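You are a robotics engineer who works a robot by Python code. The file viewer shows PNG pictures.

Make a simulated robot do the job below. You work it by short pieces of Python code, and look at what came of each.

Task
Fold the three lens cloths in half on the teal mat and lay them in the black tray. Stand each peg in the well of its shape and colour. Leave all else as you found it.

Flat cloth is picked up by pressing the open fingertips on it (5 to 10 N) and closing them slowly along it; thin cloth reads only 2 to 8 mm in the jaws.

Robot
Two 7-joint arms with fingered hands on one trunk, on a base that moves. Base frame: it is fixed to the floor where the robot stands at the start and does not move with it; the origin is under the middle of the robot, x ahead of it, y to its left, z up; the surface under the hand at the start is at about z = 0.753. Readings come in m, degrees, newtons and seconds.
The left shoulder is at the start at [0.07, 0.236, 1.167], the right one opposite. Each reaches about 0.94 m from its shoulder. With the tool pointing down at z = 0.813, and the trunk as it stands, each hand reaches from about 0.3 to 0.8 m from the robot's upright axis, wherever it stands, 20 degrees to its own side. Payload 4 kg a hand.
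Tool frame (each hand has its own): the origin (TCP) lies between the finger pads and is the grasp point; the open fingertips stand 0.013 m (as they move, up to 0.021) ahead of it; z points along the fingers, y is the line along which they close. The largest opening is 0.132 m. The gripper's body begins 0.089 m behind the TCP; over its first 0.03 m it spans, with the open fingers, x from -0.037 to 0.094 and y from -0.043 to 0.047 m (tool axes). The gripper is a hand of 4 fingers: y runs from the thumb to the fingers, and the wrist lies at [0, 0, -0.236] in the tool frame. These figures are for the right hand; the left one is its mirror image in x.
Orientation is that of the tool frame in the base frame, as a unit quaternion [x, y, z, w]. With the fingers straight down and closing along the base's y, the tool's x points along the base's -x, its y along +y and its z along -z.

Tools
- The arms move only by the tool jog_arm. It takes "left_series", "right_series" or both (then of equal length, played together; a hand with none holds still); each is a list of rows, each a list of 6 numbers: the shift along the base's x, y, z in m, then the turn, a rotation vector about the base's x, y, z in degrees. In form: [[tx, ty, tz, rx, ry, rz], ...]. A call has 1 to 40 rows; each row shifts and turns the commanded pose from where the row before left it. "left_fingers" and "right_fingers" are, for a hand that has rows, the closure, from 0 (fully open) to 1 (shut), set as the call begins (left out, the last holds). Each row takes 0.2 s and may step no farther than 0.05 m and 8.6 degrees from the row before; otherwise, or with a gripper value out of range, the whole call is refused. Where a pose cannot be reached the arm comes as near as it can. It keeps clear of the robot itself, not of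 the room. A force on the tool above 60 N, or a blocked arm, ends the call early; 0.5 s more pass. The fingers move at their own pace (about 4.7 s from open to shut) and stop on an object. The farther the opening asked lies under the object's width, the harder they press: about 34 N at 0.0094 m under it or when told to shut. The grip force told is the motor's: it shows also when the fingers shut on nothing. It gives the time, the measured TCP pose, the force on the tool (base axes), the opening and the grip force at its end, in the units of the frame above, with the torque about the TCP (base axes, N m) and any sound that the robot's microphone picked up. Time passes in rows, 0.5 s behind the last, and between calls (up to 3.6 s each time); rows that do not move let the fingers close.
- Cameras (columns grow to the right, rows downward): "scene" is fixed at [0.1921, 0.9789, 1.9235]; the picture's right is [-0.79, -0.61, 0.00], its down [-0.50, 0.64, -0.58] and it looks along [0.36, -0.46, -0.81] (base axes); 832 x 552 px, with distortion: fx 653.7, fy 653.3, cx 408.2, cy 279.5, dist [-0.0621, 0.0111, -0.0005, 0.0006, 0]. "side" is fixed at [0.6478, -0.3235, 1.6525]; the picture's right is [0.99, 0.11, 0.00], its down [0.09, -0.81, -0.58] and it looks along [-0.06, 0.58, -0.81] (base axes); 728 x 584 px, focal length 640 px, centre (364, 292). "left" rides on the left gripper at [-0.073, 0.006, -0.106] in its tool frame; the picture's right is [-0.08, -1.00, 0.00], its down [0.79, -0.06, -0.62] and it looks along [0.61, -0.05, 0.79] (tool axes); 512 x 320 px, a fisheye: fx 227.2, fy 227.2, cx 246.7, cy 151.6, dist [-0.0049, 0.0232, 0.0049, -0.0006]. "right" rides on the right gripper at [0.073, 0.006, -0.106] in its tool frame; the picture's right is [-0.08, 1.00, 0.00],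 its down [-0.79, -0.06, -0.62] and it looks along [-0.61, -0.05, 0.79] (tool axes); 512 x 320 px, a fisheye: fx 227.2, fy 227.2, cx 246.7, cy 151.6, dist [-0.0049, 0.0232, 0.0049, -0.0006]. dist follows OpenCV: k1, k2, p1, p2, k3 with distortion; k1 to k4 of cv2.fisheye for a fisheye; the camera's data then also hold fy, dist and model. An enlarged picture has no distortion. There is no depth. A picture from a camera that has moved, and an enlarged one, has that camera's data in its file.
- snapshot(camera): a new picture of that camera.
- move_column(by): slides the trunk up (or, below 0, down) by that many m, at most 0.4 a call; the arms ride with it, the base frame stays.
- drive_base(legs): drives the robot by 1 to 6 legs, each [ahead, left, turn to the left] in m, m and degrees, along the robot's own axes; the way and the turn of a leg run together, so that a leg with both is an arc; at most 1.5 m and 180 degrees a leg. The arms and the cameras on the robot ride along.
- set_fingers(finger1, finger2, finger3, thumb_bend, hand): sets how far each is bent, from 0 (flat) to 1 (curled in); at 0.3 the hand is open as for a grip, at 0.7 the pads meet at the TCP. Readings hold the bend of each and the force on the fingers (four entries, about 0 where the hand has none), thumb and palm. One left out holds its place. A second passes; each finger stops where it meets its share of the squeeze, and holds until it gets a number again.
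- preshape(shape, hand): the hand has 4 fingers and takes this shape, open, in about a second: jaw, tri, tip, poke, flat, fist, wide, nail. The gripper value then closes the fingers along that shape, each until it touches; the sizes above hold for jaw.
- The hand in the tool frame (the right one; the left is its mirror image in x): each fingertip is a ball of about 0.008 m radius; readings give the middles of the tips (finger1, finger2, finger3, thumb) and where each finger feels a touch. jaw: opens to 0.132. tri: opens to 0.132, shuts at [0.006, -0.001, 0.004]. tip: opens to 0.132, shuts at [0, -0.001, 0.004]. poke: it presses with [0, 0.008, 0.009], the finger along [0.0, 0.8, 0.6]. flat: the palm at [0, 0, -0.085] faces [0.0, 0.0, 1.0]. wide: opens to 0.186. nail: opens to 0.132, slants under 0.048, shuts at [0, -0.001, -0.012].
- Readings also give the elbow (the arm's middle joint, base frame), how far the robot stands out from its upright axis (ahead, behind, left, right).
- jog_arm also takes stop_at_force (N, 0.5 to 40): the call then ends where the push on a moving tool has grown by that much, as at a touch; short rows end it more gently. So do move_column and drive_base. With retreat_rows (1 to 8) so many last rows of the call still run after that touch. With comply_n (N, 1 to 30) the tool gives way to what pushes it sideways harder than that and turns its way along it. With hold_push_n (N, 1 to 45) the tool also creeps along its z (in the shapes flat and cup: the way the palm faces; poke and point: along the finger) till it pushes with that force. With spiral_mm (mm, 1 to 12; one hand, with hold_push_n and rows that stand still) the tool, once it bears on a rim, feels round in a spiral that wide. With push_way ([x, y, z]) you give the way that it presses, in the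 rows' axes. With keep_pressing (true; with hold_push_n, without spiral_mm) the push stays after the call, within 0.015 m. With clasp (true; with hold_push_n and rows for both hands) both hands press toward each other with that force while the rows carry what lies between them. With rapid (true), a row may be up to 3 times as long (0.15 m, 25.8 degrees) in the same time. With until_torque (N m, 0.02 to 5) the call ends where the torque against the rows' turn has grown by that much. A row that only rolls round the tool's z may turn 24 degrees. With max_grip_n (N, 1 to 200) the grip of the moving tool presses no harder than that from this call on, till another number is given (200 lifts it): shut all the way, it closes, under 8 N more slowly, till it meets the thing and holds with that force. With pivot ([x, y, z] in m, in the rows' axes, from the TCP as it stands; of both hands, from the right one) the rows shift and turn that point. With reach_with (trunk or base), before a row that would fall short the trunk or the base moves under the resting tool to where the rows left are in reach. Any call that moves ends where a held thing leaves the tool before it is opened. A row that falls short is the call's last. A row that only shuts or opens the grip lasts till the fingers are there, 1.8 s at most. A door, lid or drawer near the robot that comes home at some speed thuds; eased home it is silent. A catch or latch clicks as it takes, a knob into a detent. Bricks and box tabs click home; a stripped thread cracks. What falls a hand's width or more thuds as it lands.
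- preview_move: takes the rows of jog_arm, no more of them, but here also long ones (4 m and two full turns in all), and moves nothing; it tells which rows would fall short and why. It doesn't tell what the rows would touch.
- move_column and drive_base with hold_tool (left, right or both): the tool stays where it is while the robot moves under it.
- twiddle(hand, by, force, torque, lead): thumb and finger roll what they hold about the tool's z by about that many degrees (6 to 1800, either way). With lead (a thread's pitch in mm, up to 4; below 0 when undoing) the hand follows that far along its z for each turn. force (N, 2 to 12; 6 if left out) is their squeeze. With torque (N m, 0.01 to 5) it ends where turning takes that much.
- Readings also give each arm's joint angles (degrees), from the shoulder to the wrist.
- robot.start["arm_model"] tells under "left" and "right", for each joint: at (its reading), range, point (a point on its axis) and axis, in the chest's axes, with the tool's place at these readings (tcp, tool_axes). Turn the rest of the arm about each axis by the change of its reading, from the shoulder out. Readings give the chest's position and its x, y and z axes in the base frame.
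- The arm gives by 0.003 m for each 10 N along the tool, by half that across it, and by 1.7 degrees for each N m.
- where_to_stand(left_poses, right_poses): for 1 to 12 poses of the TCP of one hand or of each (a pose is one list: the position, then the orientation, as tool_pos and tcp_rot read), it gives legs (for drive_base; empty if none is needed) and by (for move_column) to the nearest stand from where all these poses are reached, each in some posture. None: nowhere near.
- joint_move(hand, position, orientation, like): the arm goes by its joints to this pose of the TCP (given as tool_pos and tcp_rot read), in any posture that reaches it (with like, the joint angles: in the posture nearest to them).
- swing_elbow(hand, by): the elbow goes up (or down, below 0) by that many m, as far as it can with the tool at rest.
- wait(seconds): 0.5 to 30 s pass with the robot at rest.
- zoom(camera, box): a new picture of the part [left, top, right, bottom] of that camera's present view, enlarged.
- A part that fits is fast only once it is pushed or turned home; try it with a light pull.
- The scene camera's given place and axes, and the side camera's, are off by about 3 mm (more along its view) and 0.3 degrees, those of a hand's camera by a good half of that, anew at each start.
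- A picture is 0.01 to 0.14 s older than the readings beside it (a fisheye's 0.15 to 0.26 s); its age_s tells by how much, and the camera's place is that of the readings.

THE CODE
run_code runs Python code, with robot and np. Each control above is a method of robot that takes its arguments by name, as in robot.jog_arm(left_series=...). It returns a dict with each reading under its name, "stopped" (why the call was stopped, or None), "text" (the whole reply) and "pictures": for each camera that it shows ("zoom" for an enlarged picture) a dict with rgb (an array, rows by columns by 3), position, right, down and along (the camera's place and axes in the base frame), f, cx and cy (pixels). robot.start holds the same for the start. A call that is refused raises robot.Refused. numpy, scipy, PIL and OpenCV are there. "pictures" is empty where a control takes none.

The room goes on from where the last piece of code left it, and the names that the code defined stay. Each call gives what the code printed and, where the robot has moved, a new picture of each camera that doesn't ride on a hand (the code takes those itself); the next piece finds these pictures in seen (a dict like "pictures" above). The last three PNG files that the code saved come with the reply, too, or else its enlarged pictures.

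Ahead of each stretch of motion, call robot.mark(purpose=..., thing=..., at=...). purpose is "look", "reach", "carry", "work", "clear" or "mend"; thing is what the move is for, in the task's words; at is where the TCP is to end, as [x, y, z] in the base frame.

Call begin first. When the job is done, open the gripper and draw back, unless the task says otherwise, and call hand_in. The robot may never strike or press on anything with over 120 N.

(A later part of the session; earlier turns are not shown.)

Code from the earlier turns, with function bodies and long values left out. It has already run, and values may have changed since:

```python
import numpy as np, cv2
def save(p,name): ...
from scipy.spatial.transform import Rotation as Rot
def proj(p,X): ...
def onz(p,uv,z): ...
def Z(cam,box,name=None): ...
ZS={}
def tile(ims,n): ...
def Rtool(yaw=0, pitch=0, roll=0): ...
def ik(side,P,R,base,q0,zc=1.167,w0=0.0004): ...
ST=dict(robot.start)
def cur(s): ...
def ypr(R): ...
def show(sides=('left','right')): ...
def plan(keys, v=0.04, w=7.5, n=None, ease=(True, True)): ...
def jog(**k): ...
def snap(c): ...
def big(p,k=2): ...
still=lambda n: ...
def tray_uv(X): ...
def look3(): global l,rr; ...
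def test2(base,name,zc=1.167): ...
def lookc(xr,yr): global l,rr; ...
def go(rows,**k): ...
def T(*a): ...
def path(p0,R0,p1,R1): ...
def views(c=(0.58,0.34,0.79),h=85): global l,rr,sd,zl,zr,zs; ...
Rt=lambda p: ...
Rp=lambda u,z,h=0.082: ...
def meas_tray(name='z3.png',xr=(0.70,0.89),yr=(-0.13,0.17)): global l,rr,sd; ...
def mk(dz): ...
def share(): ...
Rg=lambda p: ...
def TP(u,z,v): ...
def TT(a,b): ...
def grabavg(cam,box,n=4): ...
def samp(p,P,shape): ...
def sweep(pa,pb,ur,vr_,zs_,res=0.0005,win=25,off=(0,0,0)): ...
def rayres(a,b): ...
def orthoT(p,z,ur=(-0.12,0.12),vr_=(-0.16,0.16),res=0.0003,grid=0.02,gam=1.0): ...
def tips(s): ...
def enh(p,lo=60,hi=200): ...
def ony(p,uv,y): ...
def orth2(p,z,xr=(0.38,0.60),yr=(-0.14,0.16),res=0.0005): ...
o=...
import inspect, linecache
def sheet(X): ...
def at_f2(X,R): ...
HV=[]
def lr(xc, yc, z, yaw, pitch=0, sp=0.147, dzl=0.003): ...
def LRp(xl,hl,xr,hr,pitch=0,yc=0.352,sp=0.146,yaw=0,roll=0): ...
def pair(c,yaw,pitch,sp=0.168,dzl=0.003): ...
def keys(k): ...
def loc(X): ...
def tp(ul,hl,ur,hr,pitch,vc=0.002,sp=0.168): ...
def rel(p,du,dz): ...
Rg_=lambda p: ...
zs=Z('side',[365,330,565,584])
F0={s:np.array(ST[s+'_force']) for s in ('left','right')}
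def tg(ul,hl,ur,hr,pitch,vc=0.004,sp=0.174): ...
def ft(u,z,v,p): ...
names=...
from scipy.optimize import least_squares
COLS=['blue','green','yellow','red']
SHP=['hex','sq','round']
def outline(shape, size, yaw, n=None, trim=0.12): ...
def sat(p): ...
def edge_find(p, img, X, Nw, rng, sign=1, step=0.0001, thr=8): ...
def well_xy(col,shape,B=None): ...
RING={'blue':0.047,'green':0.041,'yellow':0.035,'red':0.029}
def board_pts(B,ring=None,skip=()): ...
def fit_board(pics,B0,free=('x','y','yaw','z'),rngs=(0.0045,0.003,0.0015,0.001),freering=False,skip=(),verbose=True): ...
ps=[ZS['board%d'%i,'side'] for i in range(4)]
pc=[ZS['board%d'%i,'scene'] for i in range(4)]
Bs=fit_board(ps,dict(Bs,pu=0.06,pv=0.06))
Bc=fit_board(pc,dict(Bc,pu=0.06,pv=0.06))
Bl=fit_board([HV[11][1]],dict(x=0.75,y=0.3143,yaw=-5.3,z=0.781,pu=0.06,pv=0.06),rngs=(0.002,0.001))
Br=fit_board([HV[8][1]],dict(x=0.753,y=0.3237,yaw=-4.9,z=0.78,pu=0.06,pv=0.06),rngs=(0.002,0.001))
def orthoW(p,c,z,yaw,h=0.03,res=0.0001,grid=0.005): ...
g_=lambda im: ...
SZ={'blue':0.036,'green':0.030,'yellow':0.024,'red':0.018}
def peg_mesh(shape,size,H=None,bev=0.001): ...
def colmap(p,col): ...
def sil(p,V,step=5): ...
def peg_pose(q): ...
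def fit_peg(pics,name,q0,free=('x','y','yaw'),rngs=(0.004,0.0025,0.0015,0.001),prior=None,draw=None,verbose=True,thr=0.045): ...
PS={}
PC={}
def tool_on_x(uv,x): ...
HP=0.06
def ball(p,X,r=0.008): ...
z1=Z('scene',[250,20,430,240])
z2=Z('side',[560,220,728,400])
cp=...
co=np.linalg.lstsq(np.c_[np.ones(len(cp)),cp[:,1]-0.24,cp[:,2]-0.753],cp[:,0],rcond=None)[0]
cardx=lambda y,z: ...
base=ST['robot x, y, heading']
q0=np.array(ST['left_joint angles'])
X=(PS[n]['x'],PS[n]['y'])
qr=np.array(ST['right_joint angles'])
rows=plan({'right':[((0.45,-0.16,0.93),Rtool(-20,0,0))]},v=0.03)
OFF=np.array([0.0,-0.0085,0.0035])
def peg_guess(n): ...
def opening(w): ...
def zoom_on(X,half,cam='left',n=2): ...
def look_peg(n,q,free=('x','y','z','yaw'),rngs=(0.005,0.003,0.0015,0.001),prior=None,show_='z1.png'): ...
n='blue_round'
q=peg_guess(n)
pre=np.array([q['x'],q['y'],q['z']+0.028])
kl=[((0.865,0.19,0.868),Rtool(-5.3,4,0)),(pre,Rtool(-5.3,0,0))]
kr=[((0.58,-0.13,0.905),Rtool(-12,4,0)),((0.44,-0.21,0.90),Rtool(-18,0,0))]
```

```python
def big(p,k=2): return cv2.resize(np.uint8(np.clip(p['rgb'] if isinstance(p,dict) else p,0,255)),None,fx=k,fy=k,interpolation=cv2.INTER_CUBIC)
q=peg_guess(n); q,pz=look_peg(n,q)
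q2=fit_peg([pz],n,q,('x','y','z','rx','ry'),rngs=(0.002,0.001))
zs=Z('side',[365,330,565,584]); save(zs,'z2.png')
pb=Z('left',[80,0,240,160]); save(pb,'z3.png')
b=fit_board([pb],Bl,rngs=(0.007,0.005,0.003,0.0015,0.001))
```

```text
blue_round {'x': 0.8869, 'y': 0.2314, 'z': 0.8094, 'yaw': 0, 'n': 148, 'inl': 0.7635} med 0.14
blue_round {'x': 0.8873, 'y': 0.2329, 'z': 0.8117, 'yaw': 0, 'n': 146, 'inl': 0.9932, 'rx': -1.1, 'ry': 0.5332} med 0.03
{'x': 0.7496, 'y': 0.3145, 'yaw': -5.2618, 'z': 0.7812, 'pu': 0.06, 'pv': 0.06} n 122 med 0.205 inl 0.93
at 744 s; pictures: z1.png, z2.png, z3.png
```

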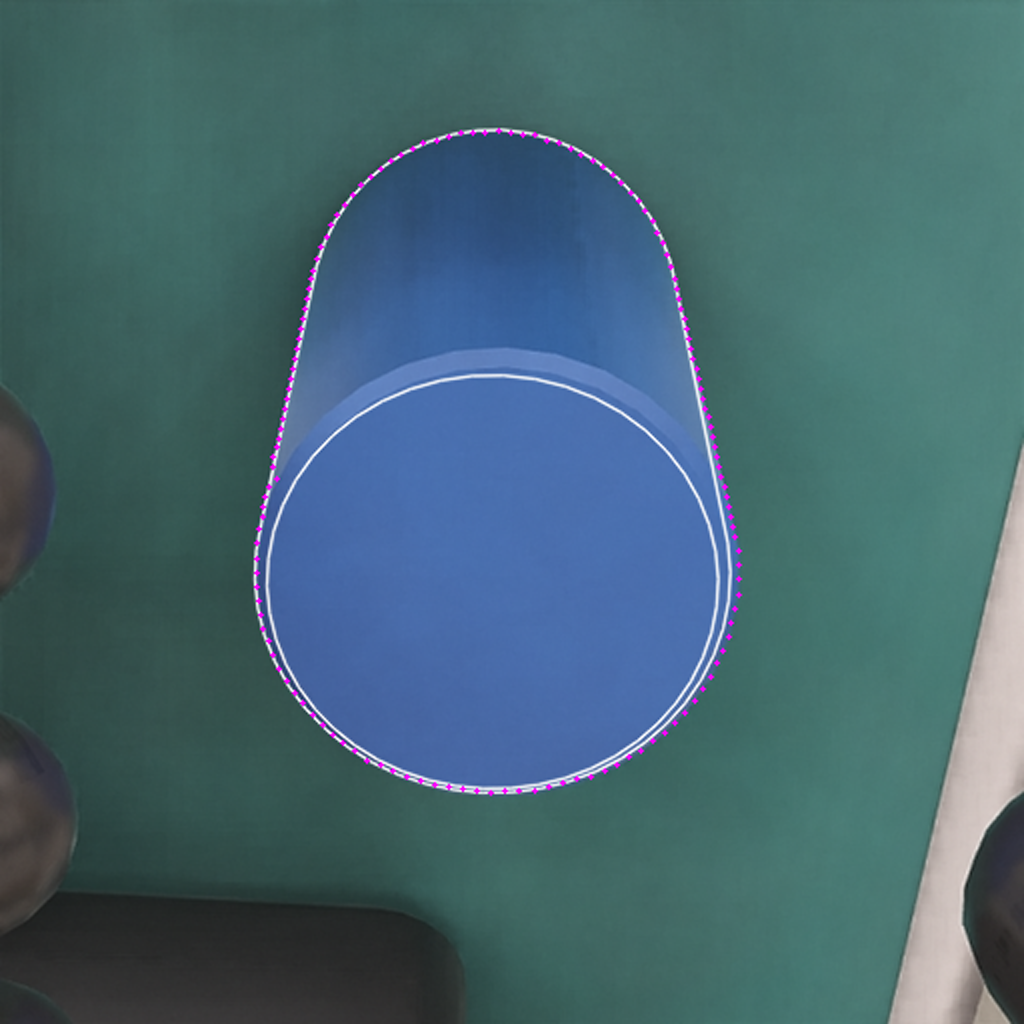

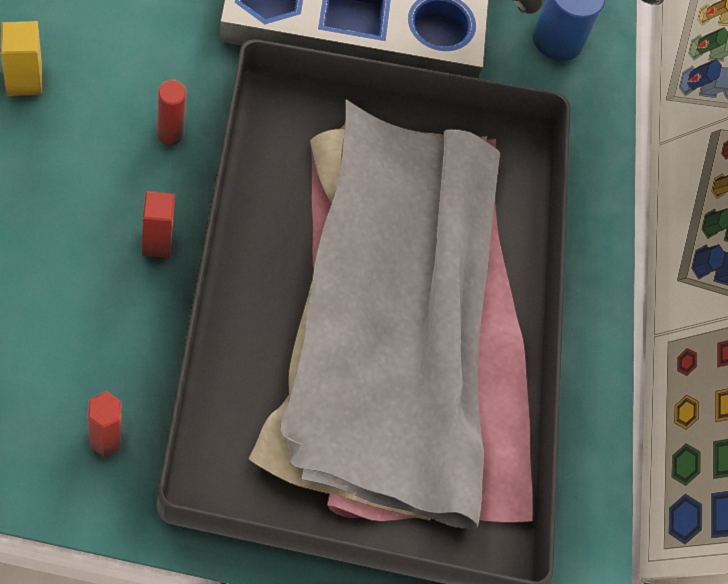

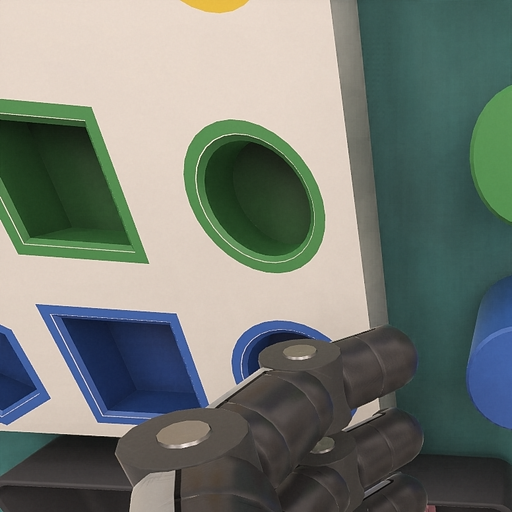

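```python
for m in names:
    a=fit_peg([ZS[m,'side']],m,dict(PS[m],size=SZ[m.split('_')[0]],H=0.06),('x','y','yaw','size','H'),rngs=(0.0012,0.001),verbose=False)
    qq=dict(PC[m]); d=np.array([qq['x'],qq['y'],qq['z']])-ZS[m,'scene']['position']; X=ZS[m,'scene']['position']+d*(0.811-ZS[m,'scene']['position'][2])/d[2]; qq.update(x=X[0],y=X[1],z=0.811,size=SZ[m.split('_')[0]],H=0.06)
    b=fit_peg([ZS[m,'scene']],m,qq,('x','y','yaw','size','H'),rngs=(0.0015,0.001),verbose=False)
    print(m,round(a['size'],4),round(a['H'],4),round(b['size'],4),round(b['H'],4))
def board_frame(B):
    return np.array([B['x'],B['y'],B['z']]),(Rot.from_rotvec(np.radians([B.get('rx',0),B.get('ry',0),0]))*Rot.from_euler('z',B['yaw'],degrees=True)).as_matrix()
def well_loc(c,s): return np.array([(SHP.index(s)-1)*0.06,(COLS.index(c)-1.5)*0.06,0])
def well_pos(c,s,B): o,R=board_frame(B); return o+R@well_loc(c,s)
def fit_board6(pics,B0,free=('x','y','z','yaw','rx','ry'),rngs=(0.005,0.003,0.0015,0.001),prior=None,verbose=True,draw=None):
    B=dict(B0); XL=[];NL=[]
    for c in COLS:
        for s in SHP:
            P,n_=outline(s,RING[c],0,36); XL.append(np.c_[P,np.zeros(len(P))]+well_loc(c,s)); NL.append(np.c_[n_,np.zeros(len(P))])
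    XL=np.vstack(XL); NL=np.vstack(NL)
    for rng in rngs:
        o,R=board_frame(B); X=o+XL@R.T; N=NL@R.T; obs=[]
        for p in pics:
            off,m=edge_find(p,sat(p),X,N,rng,1,thr=25,step=0.00005 if rng<0.002 else 0.0001) if rng>=0.002 else edge_find(p,sat(p),X,N,rng,1,thr=12,step=0.00005)
            ok=~np.isnan(off)&((X-p['position'])@np.array(p['along'])>0.02)
            if ok.sum()<5: continue
            Q=X[ok]+N[ok]*off[ok,None]; obs.append((np.where(ok)[0],np.array(p['position']),Q-np.array(p['position']),p,Q))
        def res(v):
            b=dict(B); b.update(zip(free,v)); o,R=board_frame(b); out=[]
            for idx,c,d,_,_ in obs:
                cl=R.T@(c-o); dl=d@R; Q=cl+dl*(-cl[2]/dl[:,2])[:,None]; out.append(((Q-XL[idx])*NL[idx]).sum(1)*1000)
            if prior: out.append(np.array([(b[k]-v0)/sd*0.1 for k,(v0,sd) in prior.items()]))
            return np.concatenate(out)
        s=least_squares(res,[B.get(k,0) for k in free],loss='cauchy',f_scale=max(0.12,rng*120),x_scale=[1 if k in('yaw','rx','ry') else 0.001 for k in free])
        B.update(zip(free,map(float,s.x)))
    r=res(s.x); B['n']=len(r); B['inl']=float((abs(r)<0.3).mean())
    if verbose: print('board',{k:round(float(v),4 if k in 'xyz' else 2) for k,v in B.items() if k not in('pu','pv')},'med',round(float(np.median(abs(r))),3))
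    if draw is not None:
        for idx,c,d,p,Q in obs:
            im=np.uint8(np.clip(p['rgb'],0,255)).copy(); o,R=board_frame(B)
            for e in proj(p,o+XL@R.T):
                if abs(e).max()<2000: cv2.circle(im,(int(round(e[0])),int(round(e[1]))),1,(255,0,255),-1)
            draw.append(im)
    return B
B6=fit_board6([pb],Bl)
for i in (0,8,11): fit_board6([HV[i][1]],Br if HV[i][0]=='right' else Bl)
fit_board6(ps,Bs); fit_board6(pc,Bc)
# board thickness from the side camera: near right corner, top and foot
print(onz(ZS['board3','side'],(895-728,1041-584),0.7774)); o=onz(ZS['board3','side'],(895-728,1041-584),0.7774)[0]
print([(h,np.round(proj(ZS['board3','side'],o-[0,0,h])[0]+[728,584])) for h in (0.02,0.024,0.028,0.03)])
```

```text
blue_round 0.0359 0.06 0.036 0.06
green_round 0.0298 0.0601 0.0293 0.0614
blue_hex 0.0359 0.06 0.0352 0.0614
blue_sq 0.0358 0.0599 0.036 0.0599
Traceback (most recent call last):
  File "code298", line 2, in <module>
    a=fit_peg([ZS[m,'side']],m,dict(PS[m],size=SZ[m.split('_')[0]],H=0.06),('x','y','yaw','size','H'),rngs=(0.0012,0.001),verbose=False)
  File "code292", line 34, in fit_peg
    v=map_coordinates(colmap(p,col),[Q[...,1],Q[...,0]],order=1,mode='nearest'); g=-np.gradient(gaussian_filter(v,(0,3)),axis=1)*4*5
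                                                                                    ~~~~~~~~~~~^^^^^^^^^^^^^^^^^^^^^^^^^^^^^^^^^
ValueError: Shape of array too small to calculate a numerical gradient, at least (edge_order + 1) elements are required.
at 744 s; pictures: none, as the robot has not moved
```

```python
src=''.join(linecache.cache['code298'][2]); exec(src[src.index('def board_frame'):])
```

```text
board {'x': 0.7486, 'y': 0.3142, 'yaw': -5.11, 'z': 0.7792, 'rx': -0.75, 'ry': 0.54, 'n': 124.0, 'inl': 0.96} med 0.045
board {'x': 0.7509, 'y': 0.3129, 'yaw': -5.38, 'z': 0.7812, 'rx': -0.65, 'ry': 0.23, 'n': 311.0, 'inl': 0.98} med 0.05
board {'x': 0.7523, 'y': 0.3232, 'yaw': -4.94, 'z': 0.7804, 'rx': -0.12, 'ry': 0.29, 'n': 365.0, 'inl': 0.93} med 0.099
board {'x': 0.75, 'y': 0.3142, 'yaw': -5.37, 'z': 0.7805, 'rx': -0.29, 'ry': 0.14, 'n': 161.0, 'inl': 1.0} med 0.051
board {'x': 0.7514, 'y': 0.3217, 'yaw': -5.29, 'z': 0.7777, 'rx': -0.06, 'ry': 0.03, 'n': 922.0, 'inl': 1.0} med 0.05
board {'x': 0.7474, 'y': 0.3234, 'yaw': -5.4, 'z': 0.7766, 'rx': 0.21, 'ry': 0.13, 'n': 1386.0, 'inl': 1.0} med 0.051
[[0.6507 0.2105 0.7774]]
[(0.02, array([ 891., 1080.])), (0.024, array([ 891., 1088.])), (0.028, array([ 890., 1095.])), (0.03, array([ 889., 1099.]))]
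at 744 s; pictures: none, as the robot has not moved
```

```python
for m in names:
    q=dict(PS[m]); q.pop('H',None); q.pop('size',None); d=np.array([q['x'],q['y'],q['z']])-ZS[m,'side']['position']; X=ZS[m,'side']['position']+d*(0.8097-ZS[m,'side']['position'][2])/d[2]
    q.update(x=float(X[0]),y=float(X[1]),z=0.8097); PS[m]=q
OFF=np.array([-0.002,-0.007,0.0025])
n='blue_round'; q=q2
G=np.array([q['x'],q['y']+0.0005,q['z']-0.0025])
Rg0=Rtool(-5.3,0,0)
r=go(plan({'left':[(G+[0,0,0.018],Rg0),(G,Rg0)]},v=0.008),left_fingers=opening(0.048)); show(['left'])
F0['left']=np.array(ST['left_force'])
r=jog(left_series=still(1),left_fingers=1.0,max_grip_n=8); show(['left']); print(ST['left_bend'],ST.get('left_touch'),ST['left_fingertips'])
zl=Z('left',[170,40,330,200]); save(big(zl,2),'z1.png')
```

```text
t 745.7 stopped None base [0.1531, 0.269, -17.8] chest [0.1605, 0.2681, 1.2002]
  left [0.8871 0.234  0.8094] ypr [-5.2 -0.4  0.1] F [0.0, 0.0, 0.2] gap 0.0473 grip 0.1 ff [0.0, 0.0, 0.0, 0.0, 0.0, 0.0] q [92.1, 3.2, -133.3, 33.9, -64.5, 36.1, -39.3]
t 748.1 stopped None base [0.1531, 0.269, -17.8] chest [0.1608, 0.268, 1.2002]
  left [0.8872 0.2339 0.809 ] ypr [-5.2 -0.4  0.1] F [0.0, 0.2, 0.2] gap 0.0227 grip 5.8 ff [1.8, 1.4, 2.0, 0.0, 4.4, 0.0] q [92.1, 3.1, -133.3, 33.9, -64.5, 36.2, -39.3]
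[0.7, 0.6, 0.7, 0.6] [[-0.0169, 0.0066, 0.0045], [-0.0003, 0.017, 0.0047], [0.017, 0.0044, 0.0049], [-0.0002, -0.019, 0.0032]] [[-0.0231, 0.0077, 0.0052], [0.0001, 0.0253, 0.0051], [0.0231, 0.0081, 0.0052], [0.0012, -0.0259, 0.0023]]
at 748 s; pictures: scene, side, z1.png
```

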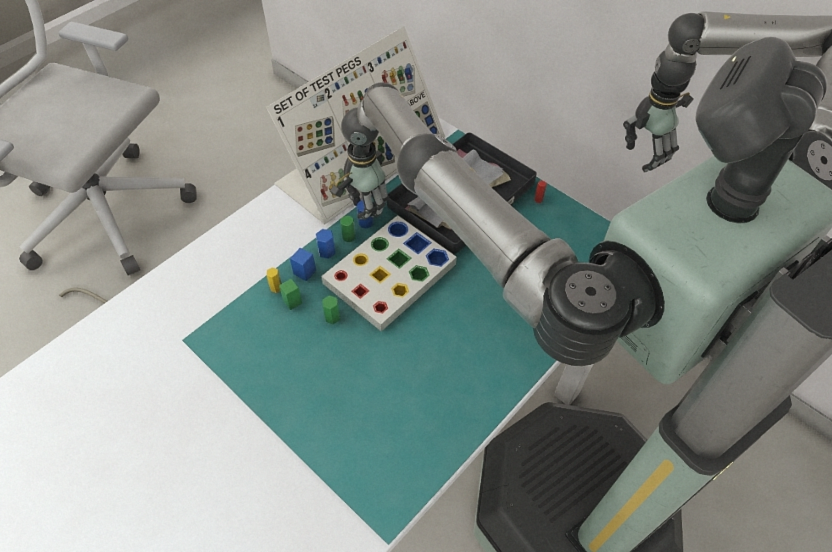

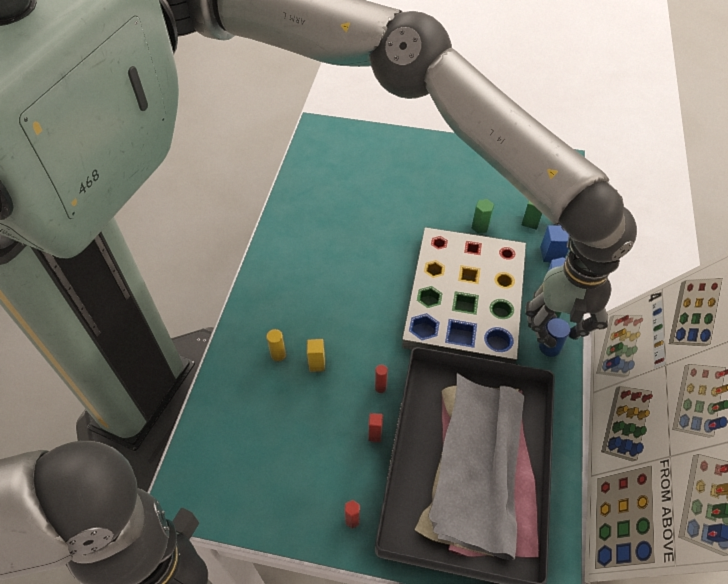

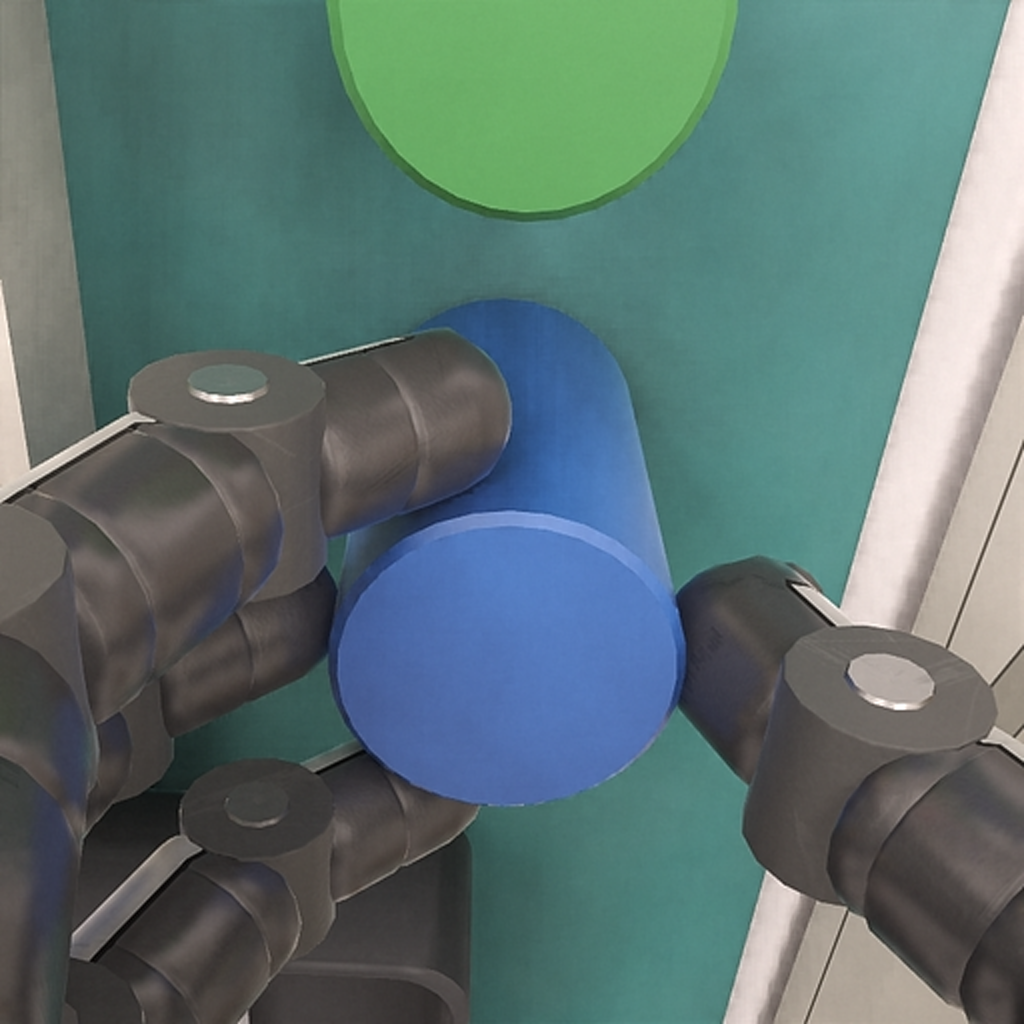

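```python
def held_from(q):
    # the peg's pose in the tool frame
    p,R=cur('left'); o,Rp=peg_pose(q); return R.T@(o-p),R.T@Rp
def q_from(hd):
    p,R=cur('left'); o=p+R@hd[0]; Rp=R@hd[1]; zax=Rp[:,2]; rv=np.cross([0,0,1],zax); rv=rv/max(np.linalg.norm(rv),1e-9)*np.arccos(np.clip(zax[2],-1,1))
    Rz=Rot.from_rotvec(rv).as_matrix().T@Rp
    return dict(x=float(o[0]),y=float(o[1]),z=float(o[2]),yaw=float(np.degrees(np.arctan2(Rz[1,0],Rz[0,0]))),rx=float(np.degrees(rv[0])),ry=float(np.degrees(rv[1])))
def over_well(n,hd,B,h,turn=0):
    # TCP pose that puts the held peg's foot h above the well's mouth, square to it
    c,s=n.split('_'); o,Rb=board_frame(B); Rp=Rb@Rot.from_euler('z',turn,degrees=True).as_matrix()
    R=Rp@hd[1].T; top=well_pos(c,s,B)+Rb[:,2]*(h+HP); return top-R@hd[0],R
q['yaw']=-5.2
q,pz=look_peg(n,q,('x','y','z','rx','ry'),rngs=(0.002,0.001),prior={'rx':(-1,1),'ry':(0.5,1)},show_='z3.png')
hd=held_from(q); print(np.round(hd[0],4))
P,R=over_well(n,hd,B6,0.006); print(P,ypr(R))
p0,R0=cur('left')
robot.mark(purpose='carry',thing='blue round peg',at=(P-[0,0,0.026]).tolist())
r=go(plan({'left':[(p0+[-0.002,0,0.022],R0),(p0+[-0.022,-0.003,0.043],R0),(P+[0.012,0.002,0.009],R),(P,R)]},v=0.014)); show(['left'])
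def look_both(n,hd,B):
    q=q_from(hd); q,pz=look_peg(n,q,('x','y','z','yaw','rx','ry'),rngs=(0.003,0.0015,0.001),prior={'rx':(q['rx'],3),'ry':(q['ry'],3),'z':(q['z'],0.003)},show_=None)
    d=[]; fit_peg([pz],n,q,('x','y'),rngs=(0.0006,),draw=d,verbose=False)
    pb=[grabavg('left',bx,1) for bx in ([70,20,250,200],[190,0,370,180])]
    B=fit_board6(pb,B,prior={'rx':(B['rx'],1),'ry':(B['ry'],1)},draw=d)
    save(tile(d,3),'z1.png')
    c,s=n.split('_'); o,Rp=peg_pose(q); ob,Rb=board_frame(B); foot=o-Rp[:,2]*HP
    print('foot in the well frame, mm',np.round(Rb.T@(foot-well_pos(c,s,B))*1000,1),'lean',np.round(np.degrees(Rb.T@Rp[:,2])[:2],1),'turn',round(q['yaw']-B['yaw'],1))
    return held_from(q),B
hd,B6=look_both(n,hd,B6); print(np.round(hd[0],4))
```

```text
blue_round {'x': 0.8892, 'y': 0.2324, 'z': 0.8114, 'yaw': -5.2, 'n': 146, 'inl': 0.9452, 'rx': -0.7464, 'ry': 0.6804} med 0.03
[ 0.0013 -0.0021 -0.0024]
[0.799  0.2216 0.8436] [-5.0962 -0.2741  0.0706]
t 751.4 stopped None base [0.1531, 0.269, -17.8] chest [0.1605, 0.2681, 1.2002]
  left [0.7989 0.2206 0.8437] ypr [-5.4 -0.3  0.2] F [0.0, 0.1, -0.7] gap 0.0213 grip 7.5 ff [2.7, 2.6, 2.7, 0.0, 7.0, 0.0] q [99.9, 17.6, -117.9, 71.6, -69.2, 16.6, -23.0]
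blue_round {'x': 0.8001, 'y': 0.2193, 'z': 0.8461, 'yaw': -5.4, 'rx': -0.8086, 'ry': 0.1889, 'n': 126, 'inl': 0.9127} med 0.04
board {'x': 0.7503, 'y': 0.3145, 'yaw': -5.21, 'z': 0.7806, 'rx': -0.63, 'ry': 0.31, 'n': 206.0, 'inl': 1.0} med 0.05
foot in the well frame, mm [-1.9 -1.2  4.8] lean [-0.1  0.2] turn -0.2
[ 0.0012 -0.0013 -0.0025]
at 751 s; pictures: scene, side, z3.png, z1.png
```

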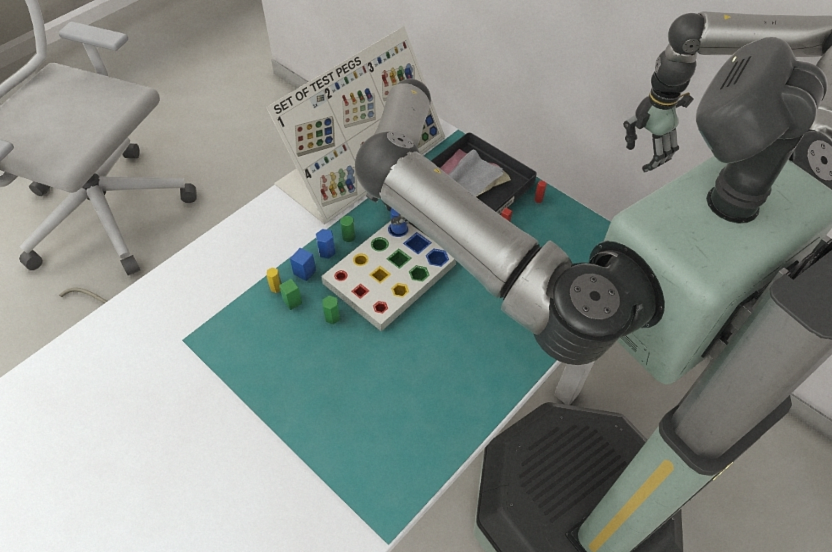

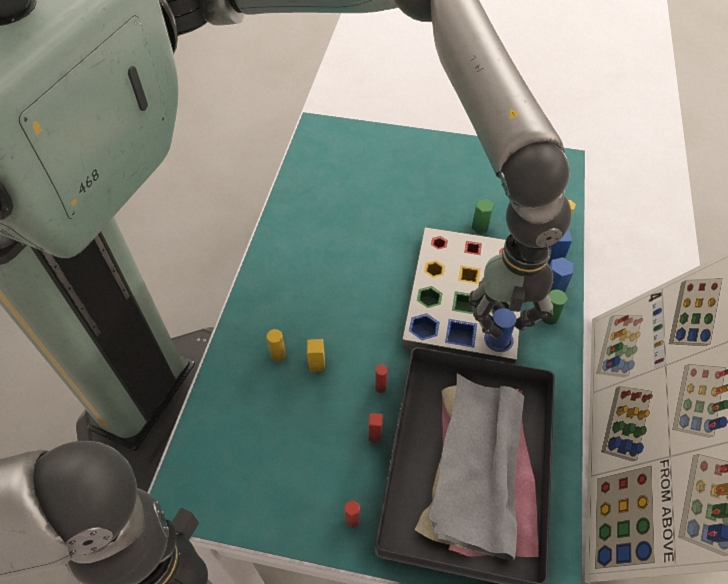

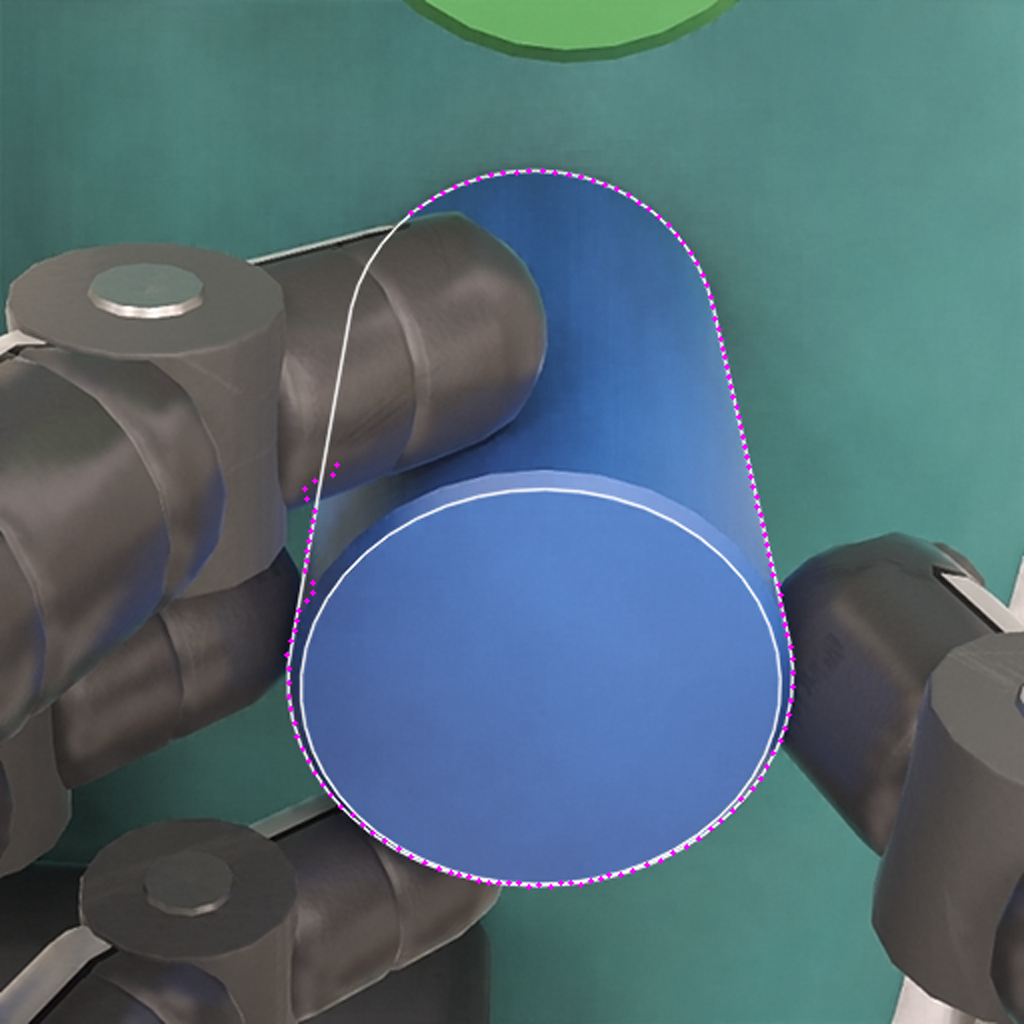

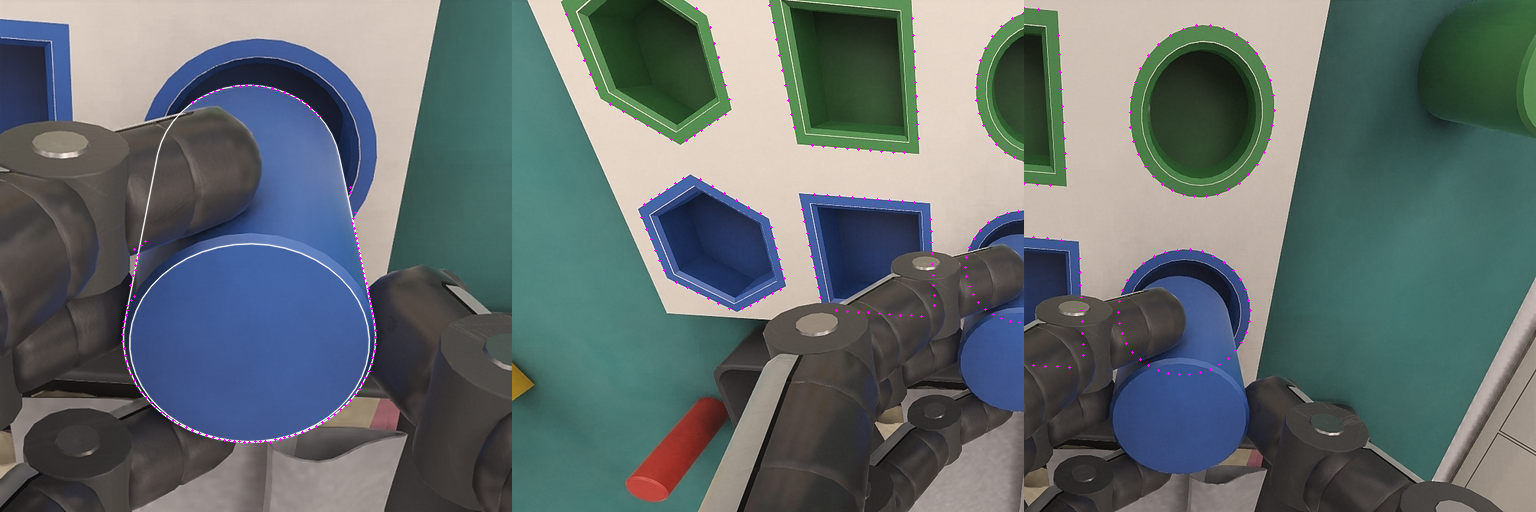

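```python
def insert(n,hd,B,depth=0.024,turn=0,f=3.0):
    P1,R=over_well(n,hd,B,0.002,turn); P2,_=over_well(n,hd,B,-0.003,turn); P3,_=over_well(n,hd,B,-depth,turn)
    a=plan({'left':[(P1,R)]},n=2,ease=(False,False))['left_series']
    d=P3-P1; L=np.linalg.norm(d); k=int(np.ceil(L/0.0032))
    rows=[list(x) for x in a]+[[*(d/k),0,0,0]]*k
    F=np.array(ST['left_force'])
    r=jog(left_series=rows,stop_at_force=f)
    q=q_from(hd); c,s=n.split('_'); o,Rp=peg_pose(q); ob,Rb=board_frame(B)
    ft_=Rb.T@(o-Rp[:,2]*HP-well_pos(c,s,B))
    print('stopped:',r.get('stopped'),'| foot mm',np.round(ft_*1000,1),'dF',np.round(np.array(ST['left_force'])-F,1),r.get('sound'))
    return -ft_[2]
dep=insert(n,hd,B6); show(['left'])
q=q_from(hd); zl=zoom_on(peg_pose(q)[0]+peg_mesh('round',0.036),20); save(big(zl,2),'z1.png')
```

```text
stopped: stopped in row 11 (left hand): the force on the tool changed by as much as was asked; the commanded pose now lies on the row's line, as far along as the tool got | foot mm [  0.1   0.7 -19.7] dF [ 0.1 -0.2  1.2] None
t 754.2 stopped stopped in row 11 (left hand): the force on the tool changed by as much as was asked; the commanded pose now lies on the row's line, as far along as the tool got base [0.1531, 0.269, -17.8] chest [0.1603, 0.2681, 1.2002]
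  left [0.801  0.222  0.8192] ypr [-4.8 -0.3  0.3] F [0.1, -0.1, 0.5] gap 0.021 grip 8.2 ff [2.3, 2.6, 3.0, 0.0, 7.0, 0.0] q [97.3, 17.0, -118.5, 69.5, -67.6, 15.6, -23.4]
at 754 s; pictures: scene, side, z1.png
```

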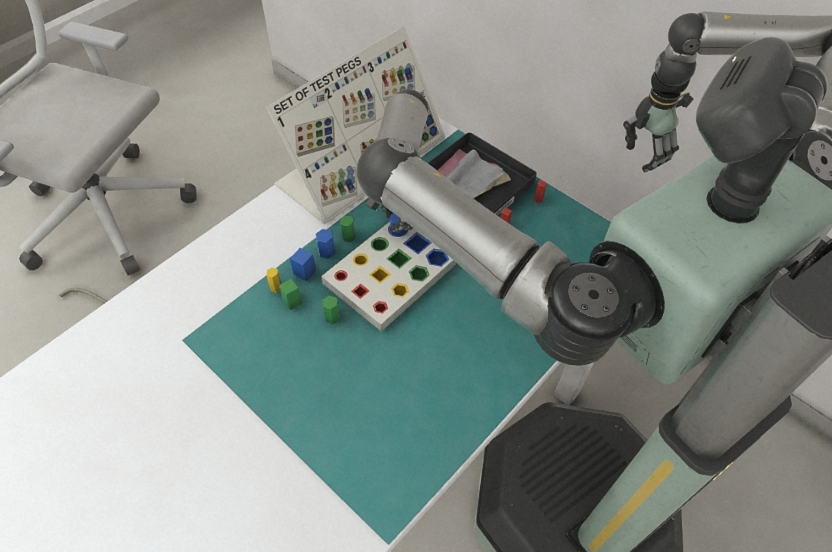

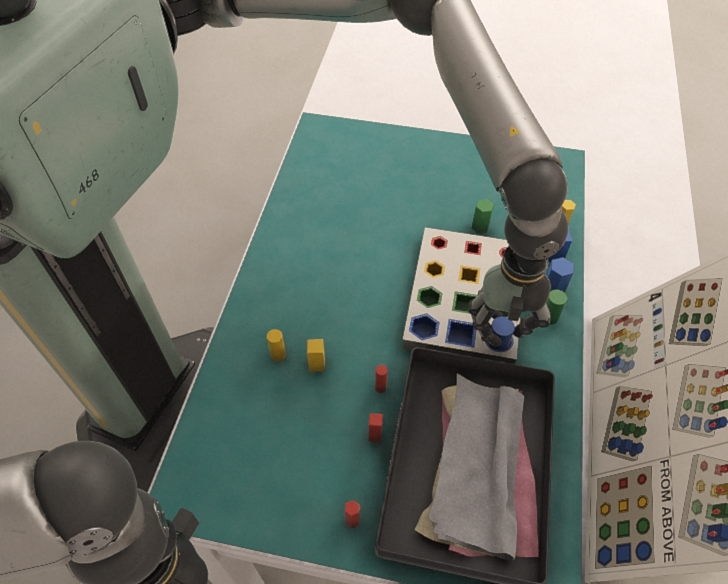

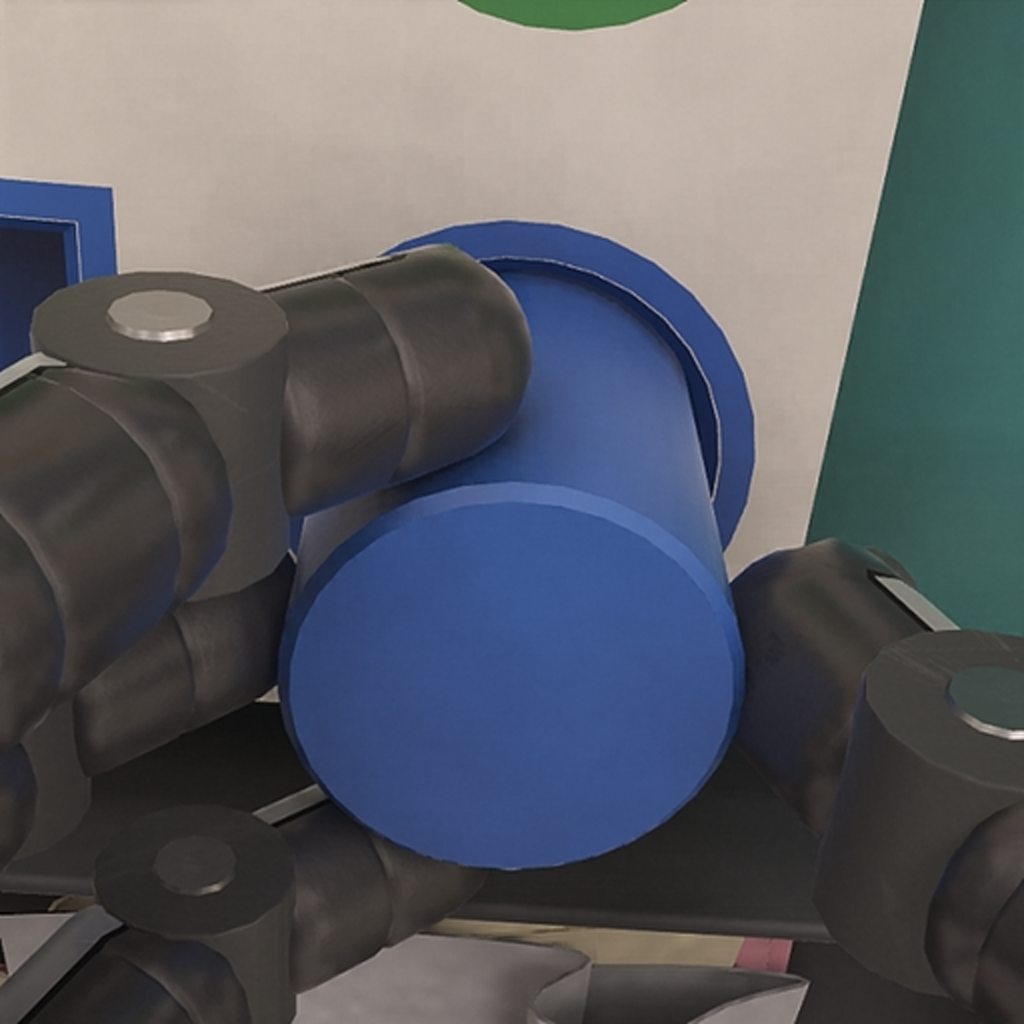

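```python
def nice(n): c,s=n.split('_'); return '%s %s peg'%(c,{'sq':'square','hex':'hexagonal','round':'round'}[s])
def cat(*a): return {'left_series':[list(x) for r_ in a for x in (r_['left_series'] if isinstance(r_,dict) else r_)]}
def leave_and_go(prev,n,yaw,ow,via=(),roll=0,zt=0.853):
    # let go of prev, rise, and flow on to the stand-by pose above peg n
    p0,R0=cur('left'); q=peg_guess(n); R=Rtool(yaw,0,roll)
    robot.mark(purpose='clear',thing=nice(prev),at=[float(p0[0]),float(p0[1]),0.842])
    r=jog(left_series=still(3)+[[0,0,0.003,0,0,0],[0,0,0.008,0,0,0],[0,0,0.012,0,0,0]],left_fingers=opening(ow))
    if r.get('stopped'): print('STOP',r['stopped'])
    p1,R1=cur('left'); pre=np.array([q['x'],q['y'],q['z']+0.030])
    robot.mark(purpose='reach',thing=nice(n),at=[q['x'],q['y'],q['z']-0.0025])
    d=pre-p1; d[2]=0; L=np.linalg.norm(d); Rm=lambda t:Rot.from_rotvec(t*Rot.from_matrix(R@R1.T).as_rotvec()).as_matrix()@R1
    t1=min(0.02/L,0.3); t2=max(1-0.025/L,0.7)
    k=[(np.r_[(p1+d*t1)[:2],max(zt,p1[2])],Rm(t1))]+[(np.array(v),Rm(0.5)) for v in via]+[(np.r_[(p1+d*t2)[:2],zt],Rm(t2)),(pre,R)]
    r=go(plan({'left':k},v=0.028,w=5),left_fingers=opening(SZ[n.split('_')[0]]+0.024)); show(['left'])
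    q['rx'],q['ry']=-0.7,0.35
    q,pz=look_peg(n,q,('x','y','z','yaw','rx','ry'),rngs=(0.006,0.004,0.002,0.001),prior={'rx':(-0.7,0.5),'ry':(0.35,0.5),'z':(0.8125,0.002)})
    return q
n='green_round'
q=leave_and_go('blue_round',n,-5.3,0.050)
```

```text
t 758.6 stopped None base [0.1531, 0.269, -17.8] chest [0.1607, 0.2684, 1.2002]
  left [0.8911 0.2902 0.8414] ypr [-5.3 -0.2 -0.2] F [-0.2, 0.1, 0.0] gap 0.0532 grip 0.1 ff [0.1, 0.0, 0.1, 0.0, 0.1, 0.1] q [97.3, 14.9, -126.2, 46.8, -68.2, 28.4, -42.5]
green_round {'x': 0.8928, 'y': 0.2907, 'z': 0.8122, 'yaw': 0, 'n': 159, 'inl': 0.9748, 'rx': -0.8507, 'ry': 0.4041} med 0.02
at 759 s; pictures: scene, side, z1.png
```

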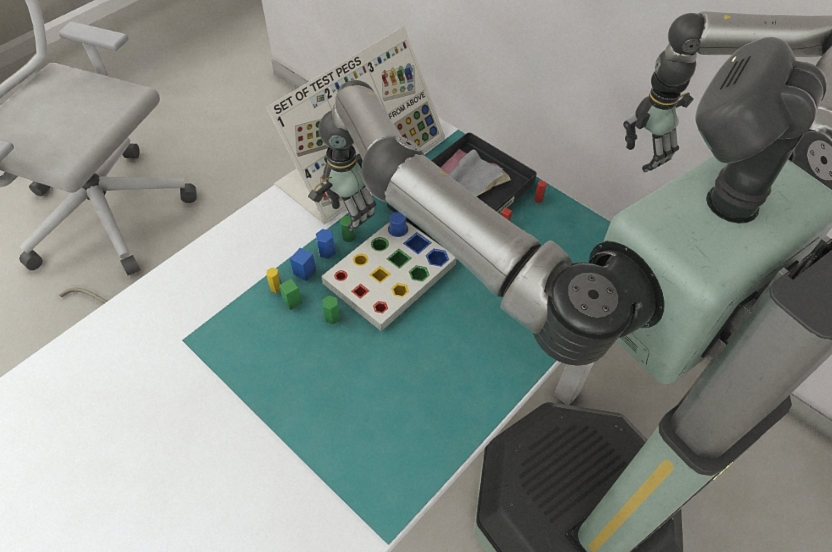

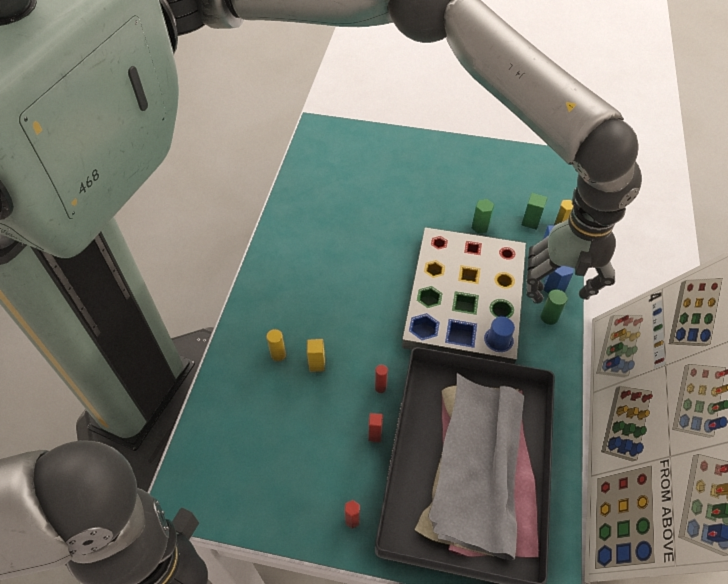

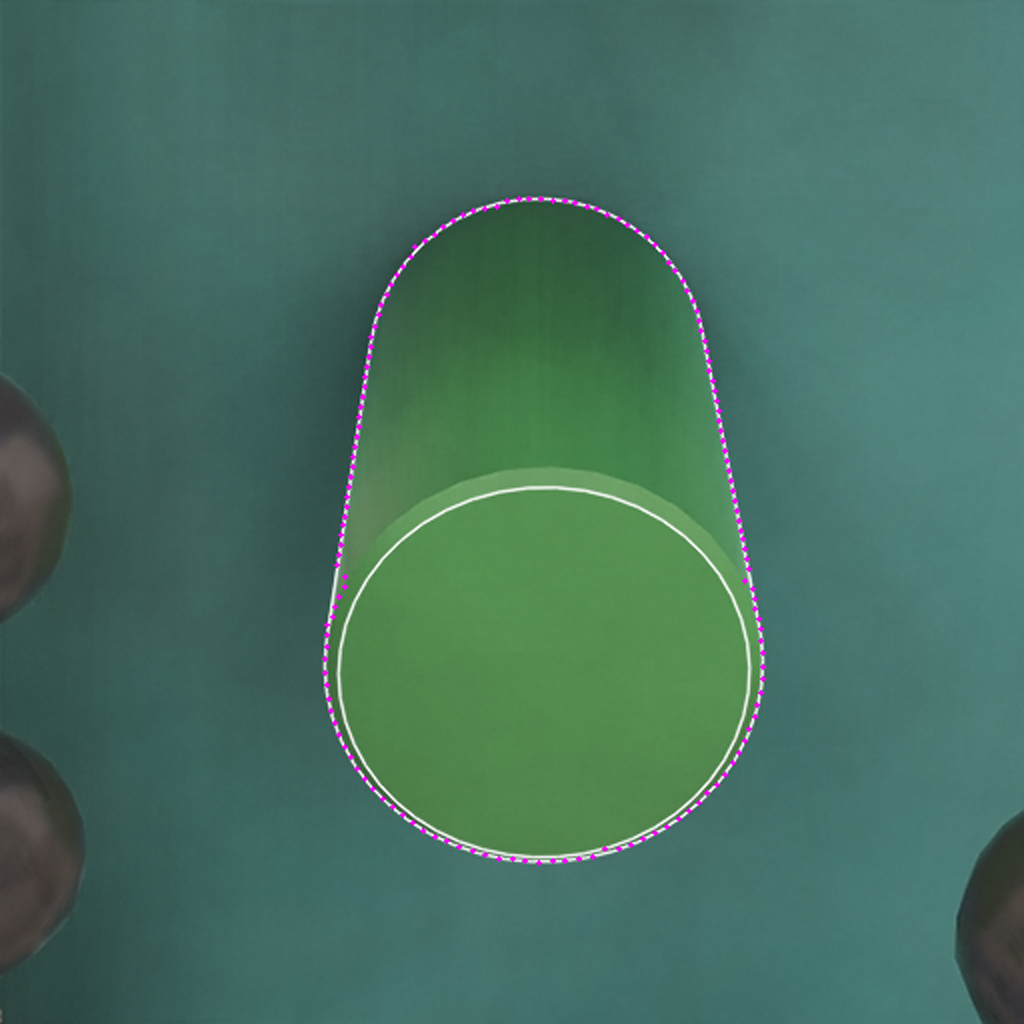

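```python
DONE=['blue_round']
def obstacles(excl):
    ob=[]
    for m in names:
        if m==excl: continue
        c,s=m.split('_'); r_=SZ[c]/2*{'sq':1.42,'hex':1.16,'round':1}[s]
        if m in DONE: X=well_pos(c,s,B6); ob.append((X[0],X[1],r_,X[2]+0.040,m))
        else: g=peg_guess(m); ob.append((g['x'],g['y'],r_,g['z'],m))
    return ob
def clearance(rows,n,hd):
    # least gap between the held peg and the other pegs, the board and the tray along the rows
    p,R=cur('left'); c,s=n.split('_'); r_=SZ[c]/2*{'sq':1.42,'hex':1.16,'round':1}[s]; worst={}
    o,Rb=board_frame(B6)
    for row in rows['left_series']:
        for _ in range(4):
            p=p+np.array(row[:3])/4; R=Rot.from_rotvec(np.radians(row[3:])/4).as_matrix()@R
            top=p+R@hd[0]; fz=top[2]-HP; g={}
            for x,y,ro,zt,m in obstacles(n): g[m]=max(np.hypot(top[0]-x,top[1]-y)-r_-ro,fz-zt)
            l_=Rb.T@(top-o); g['board']=max(abs(l_[0])-0.09-r_,abs(l_[1])-0.12-r_,fz-o[2])
            u,v=tray_uv(top-[0,OFF[1],0]); g['tray']=max(abs(u)-0.112-r_,abs(v)-0.155-r_,fz-0.803)
            for k,v in g.items(): worst[k]=min(worst.get(k,9),v)
    return sorted((round(float(v),4),k) for k,v in worst.items())[:3]
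def grasp(n,q,yaw,roll=0,force=8,dz=0.0025):
    c,s=n.split('_'); R=Rtool(yaw,0,roll); o,Rp=peg_pose(q)
    G=o-np.array([0,0,dz])-R@np.array([0.0012,-0.001,0])
    r=go(plan({'left':[(G+[0,0,0.018],R),(G,R)]},v=0.008),left_fingers=opening(SZ[c]+0.011))
    r=jog(left_series=still(1),left_fingers=1.0,max_grip_n=force)
    if ST['left_gripper_force']<3: r=jog(left_series=still(3))
    show(['left']); print(ST['left_bend'],ST.get('left_touch'))
    q=dict(q)
    if s=='round': q['yaw']=yaw
    q,pz=look_peg(n,q,('x','y','z','yaw','rx','ry'),rngs=(0.003,0.0015,0.001),prior={'rx':(q['rx'],1.5),'ry':(q['ry'],1.5),'z':(q['z'],0.0015)},show_='z3.png')
    hd=held_from(q); print('held at',np.round(hd[0],4)); return hd
def carry(n,hd,zt,via=(),h=0.006,turn=0,dry=False,v=0.026):
    P,R=over_well(n,hd,B6,h,turn); p0,R0=cur('left')
    pts=[p0[:2]]+[np.array(x) for x in via]+[P[:2]]
    u0=(pts[1]-pts[0]); L0=np.linalg.norm(u0); u0=u0/L0; u1=(pts[-1]-pts[-2]); L1=np.linalg.norm(u1); u1=u1/L1
    Rm=lambda t:Rot.from_rotvec(t*Rot.from_matrix(R@R0.T).as_rotvec()).as_matrix()@R0
    k=[(np.r_[p0[:2]+u0*0.002,p0[2]+0.6*(zt-p0[2])],Rm(0.02)),(np.r_[p0[:2]+u0*min(0.022,0.3*L0),zt],Rm(0.15))]
    k+=[(np.r_[x,zt],Rm(0.5)) for x in via]
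    k+=[(np.r_[P[:2]-u1*min(0.02,0.2*L1),max(zt-0.002,P[2]+0.006)],Rm(0.9))]
    if zt-P[2]>0.025: k+=[(np.r_[P[:2]-u1*0.001,P[2]+0.55*(zt-P[2])],R)]
    k+=[(P,R)]
    L=sum(np.linalg.norm(a-b) for a,b in zip(pts[:-1],pts[1:]))
    rows=plan({'left':k},v=min(v,0.012+0.05*L),w=4); cl=clearance(rows,n,hd); print('clearance',cl,len(rows['left_series']))
    if dry or cl[0][0]<0.004: print('not moved'); return False
    robot.mark(purpose='carry',thing=nice(n),at=(P-[0,0,0.02+h]).tolist())
    go(rows); show(['left']); return True
hd=grasp(n,q,-5.3)
if ST['left_gripper_force']>3 and carry(n,hd,0.852): hd,B6=look_both(n,hd,B6)
```

```text
t 763.4 stopped None base [0.1531, 0.269, -17.8] chest [0.1605, 0.2683, 1.2003]
  left [0.8913 0.2929 0.8095] ypr [-5.3  0.2  0.2] F [-0.1, 0.0, 0.4] gap 0.0164 grip 8.1 ff [0.0, 4.4, 0.5, 0.0, 4.7, 0.0] q [94.0, 14.3, -126.6, 45.0, -65.7, 27.0, -42.2]
[0.72, 0.61, 0.72, 0.62] [None, [0.0, 0.0175, 0.0052], [0.0163, 0.0035, 0.0043], [0.0006, -0.0127, 0.0032]]
green_round {'x': 0.8903, 'y': 0.2913, 'z': 0.8134, 'yaw': -5.3, 'n': 136, 'inl': 0.8897, 'rx': -1.4, 'ry': -1.5} med 0.04
held at [ 0.0016  0.0008 -0.0039]
clearance [(0.0061, 'board'), (0.0277, 'blue_hex'), (0.0277, 'blue_round')] 10
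t 766.6 stopped None base [0.1531, 0.269, -17.8] chest [0.1605, 0.2685, 1.2001]
  left [0.8087 0.2812 0.8428] ypr [-5.3 -1.7  0.9] F [0.0, 0.1, -0.3] gap 0.0157 grip 7.9 ff [0.1, 5.4, 0.6, 0.0, 5.7, 0.0] q [100.9, 24.3, -119.6, 74.2, -69.8, 17.2, -27.6]
green_round {'x': 0.808, 'y': 0.2793, 'z': 0.8461, 'yaw': -5.3, 'rx': 0.1235, 'ry': 0.6685, 'n': 128, 'inl': 0.8984} med 0.05
board {'x': 0.7512, 'y': 0.314, 'yaw': -5.22, 'z': 0.7815, 'rx': -0.67, 'ry': 0.29, 'n': 275.0, 'inl': 0.97} med 0.048
foot in the well frame, mm [-0.9  0.6  4.5] lean [ 0.5 -0.8] turn -0.1
at 767 s; pictures: scene, side, z3.png, z1.png
```

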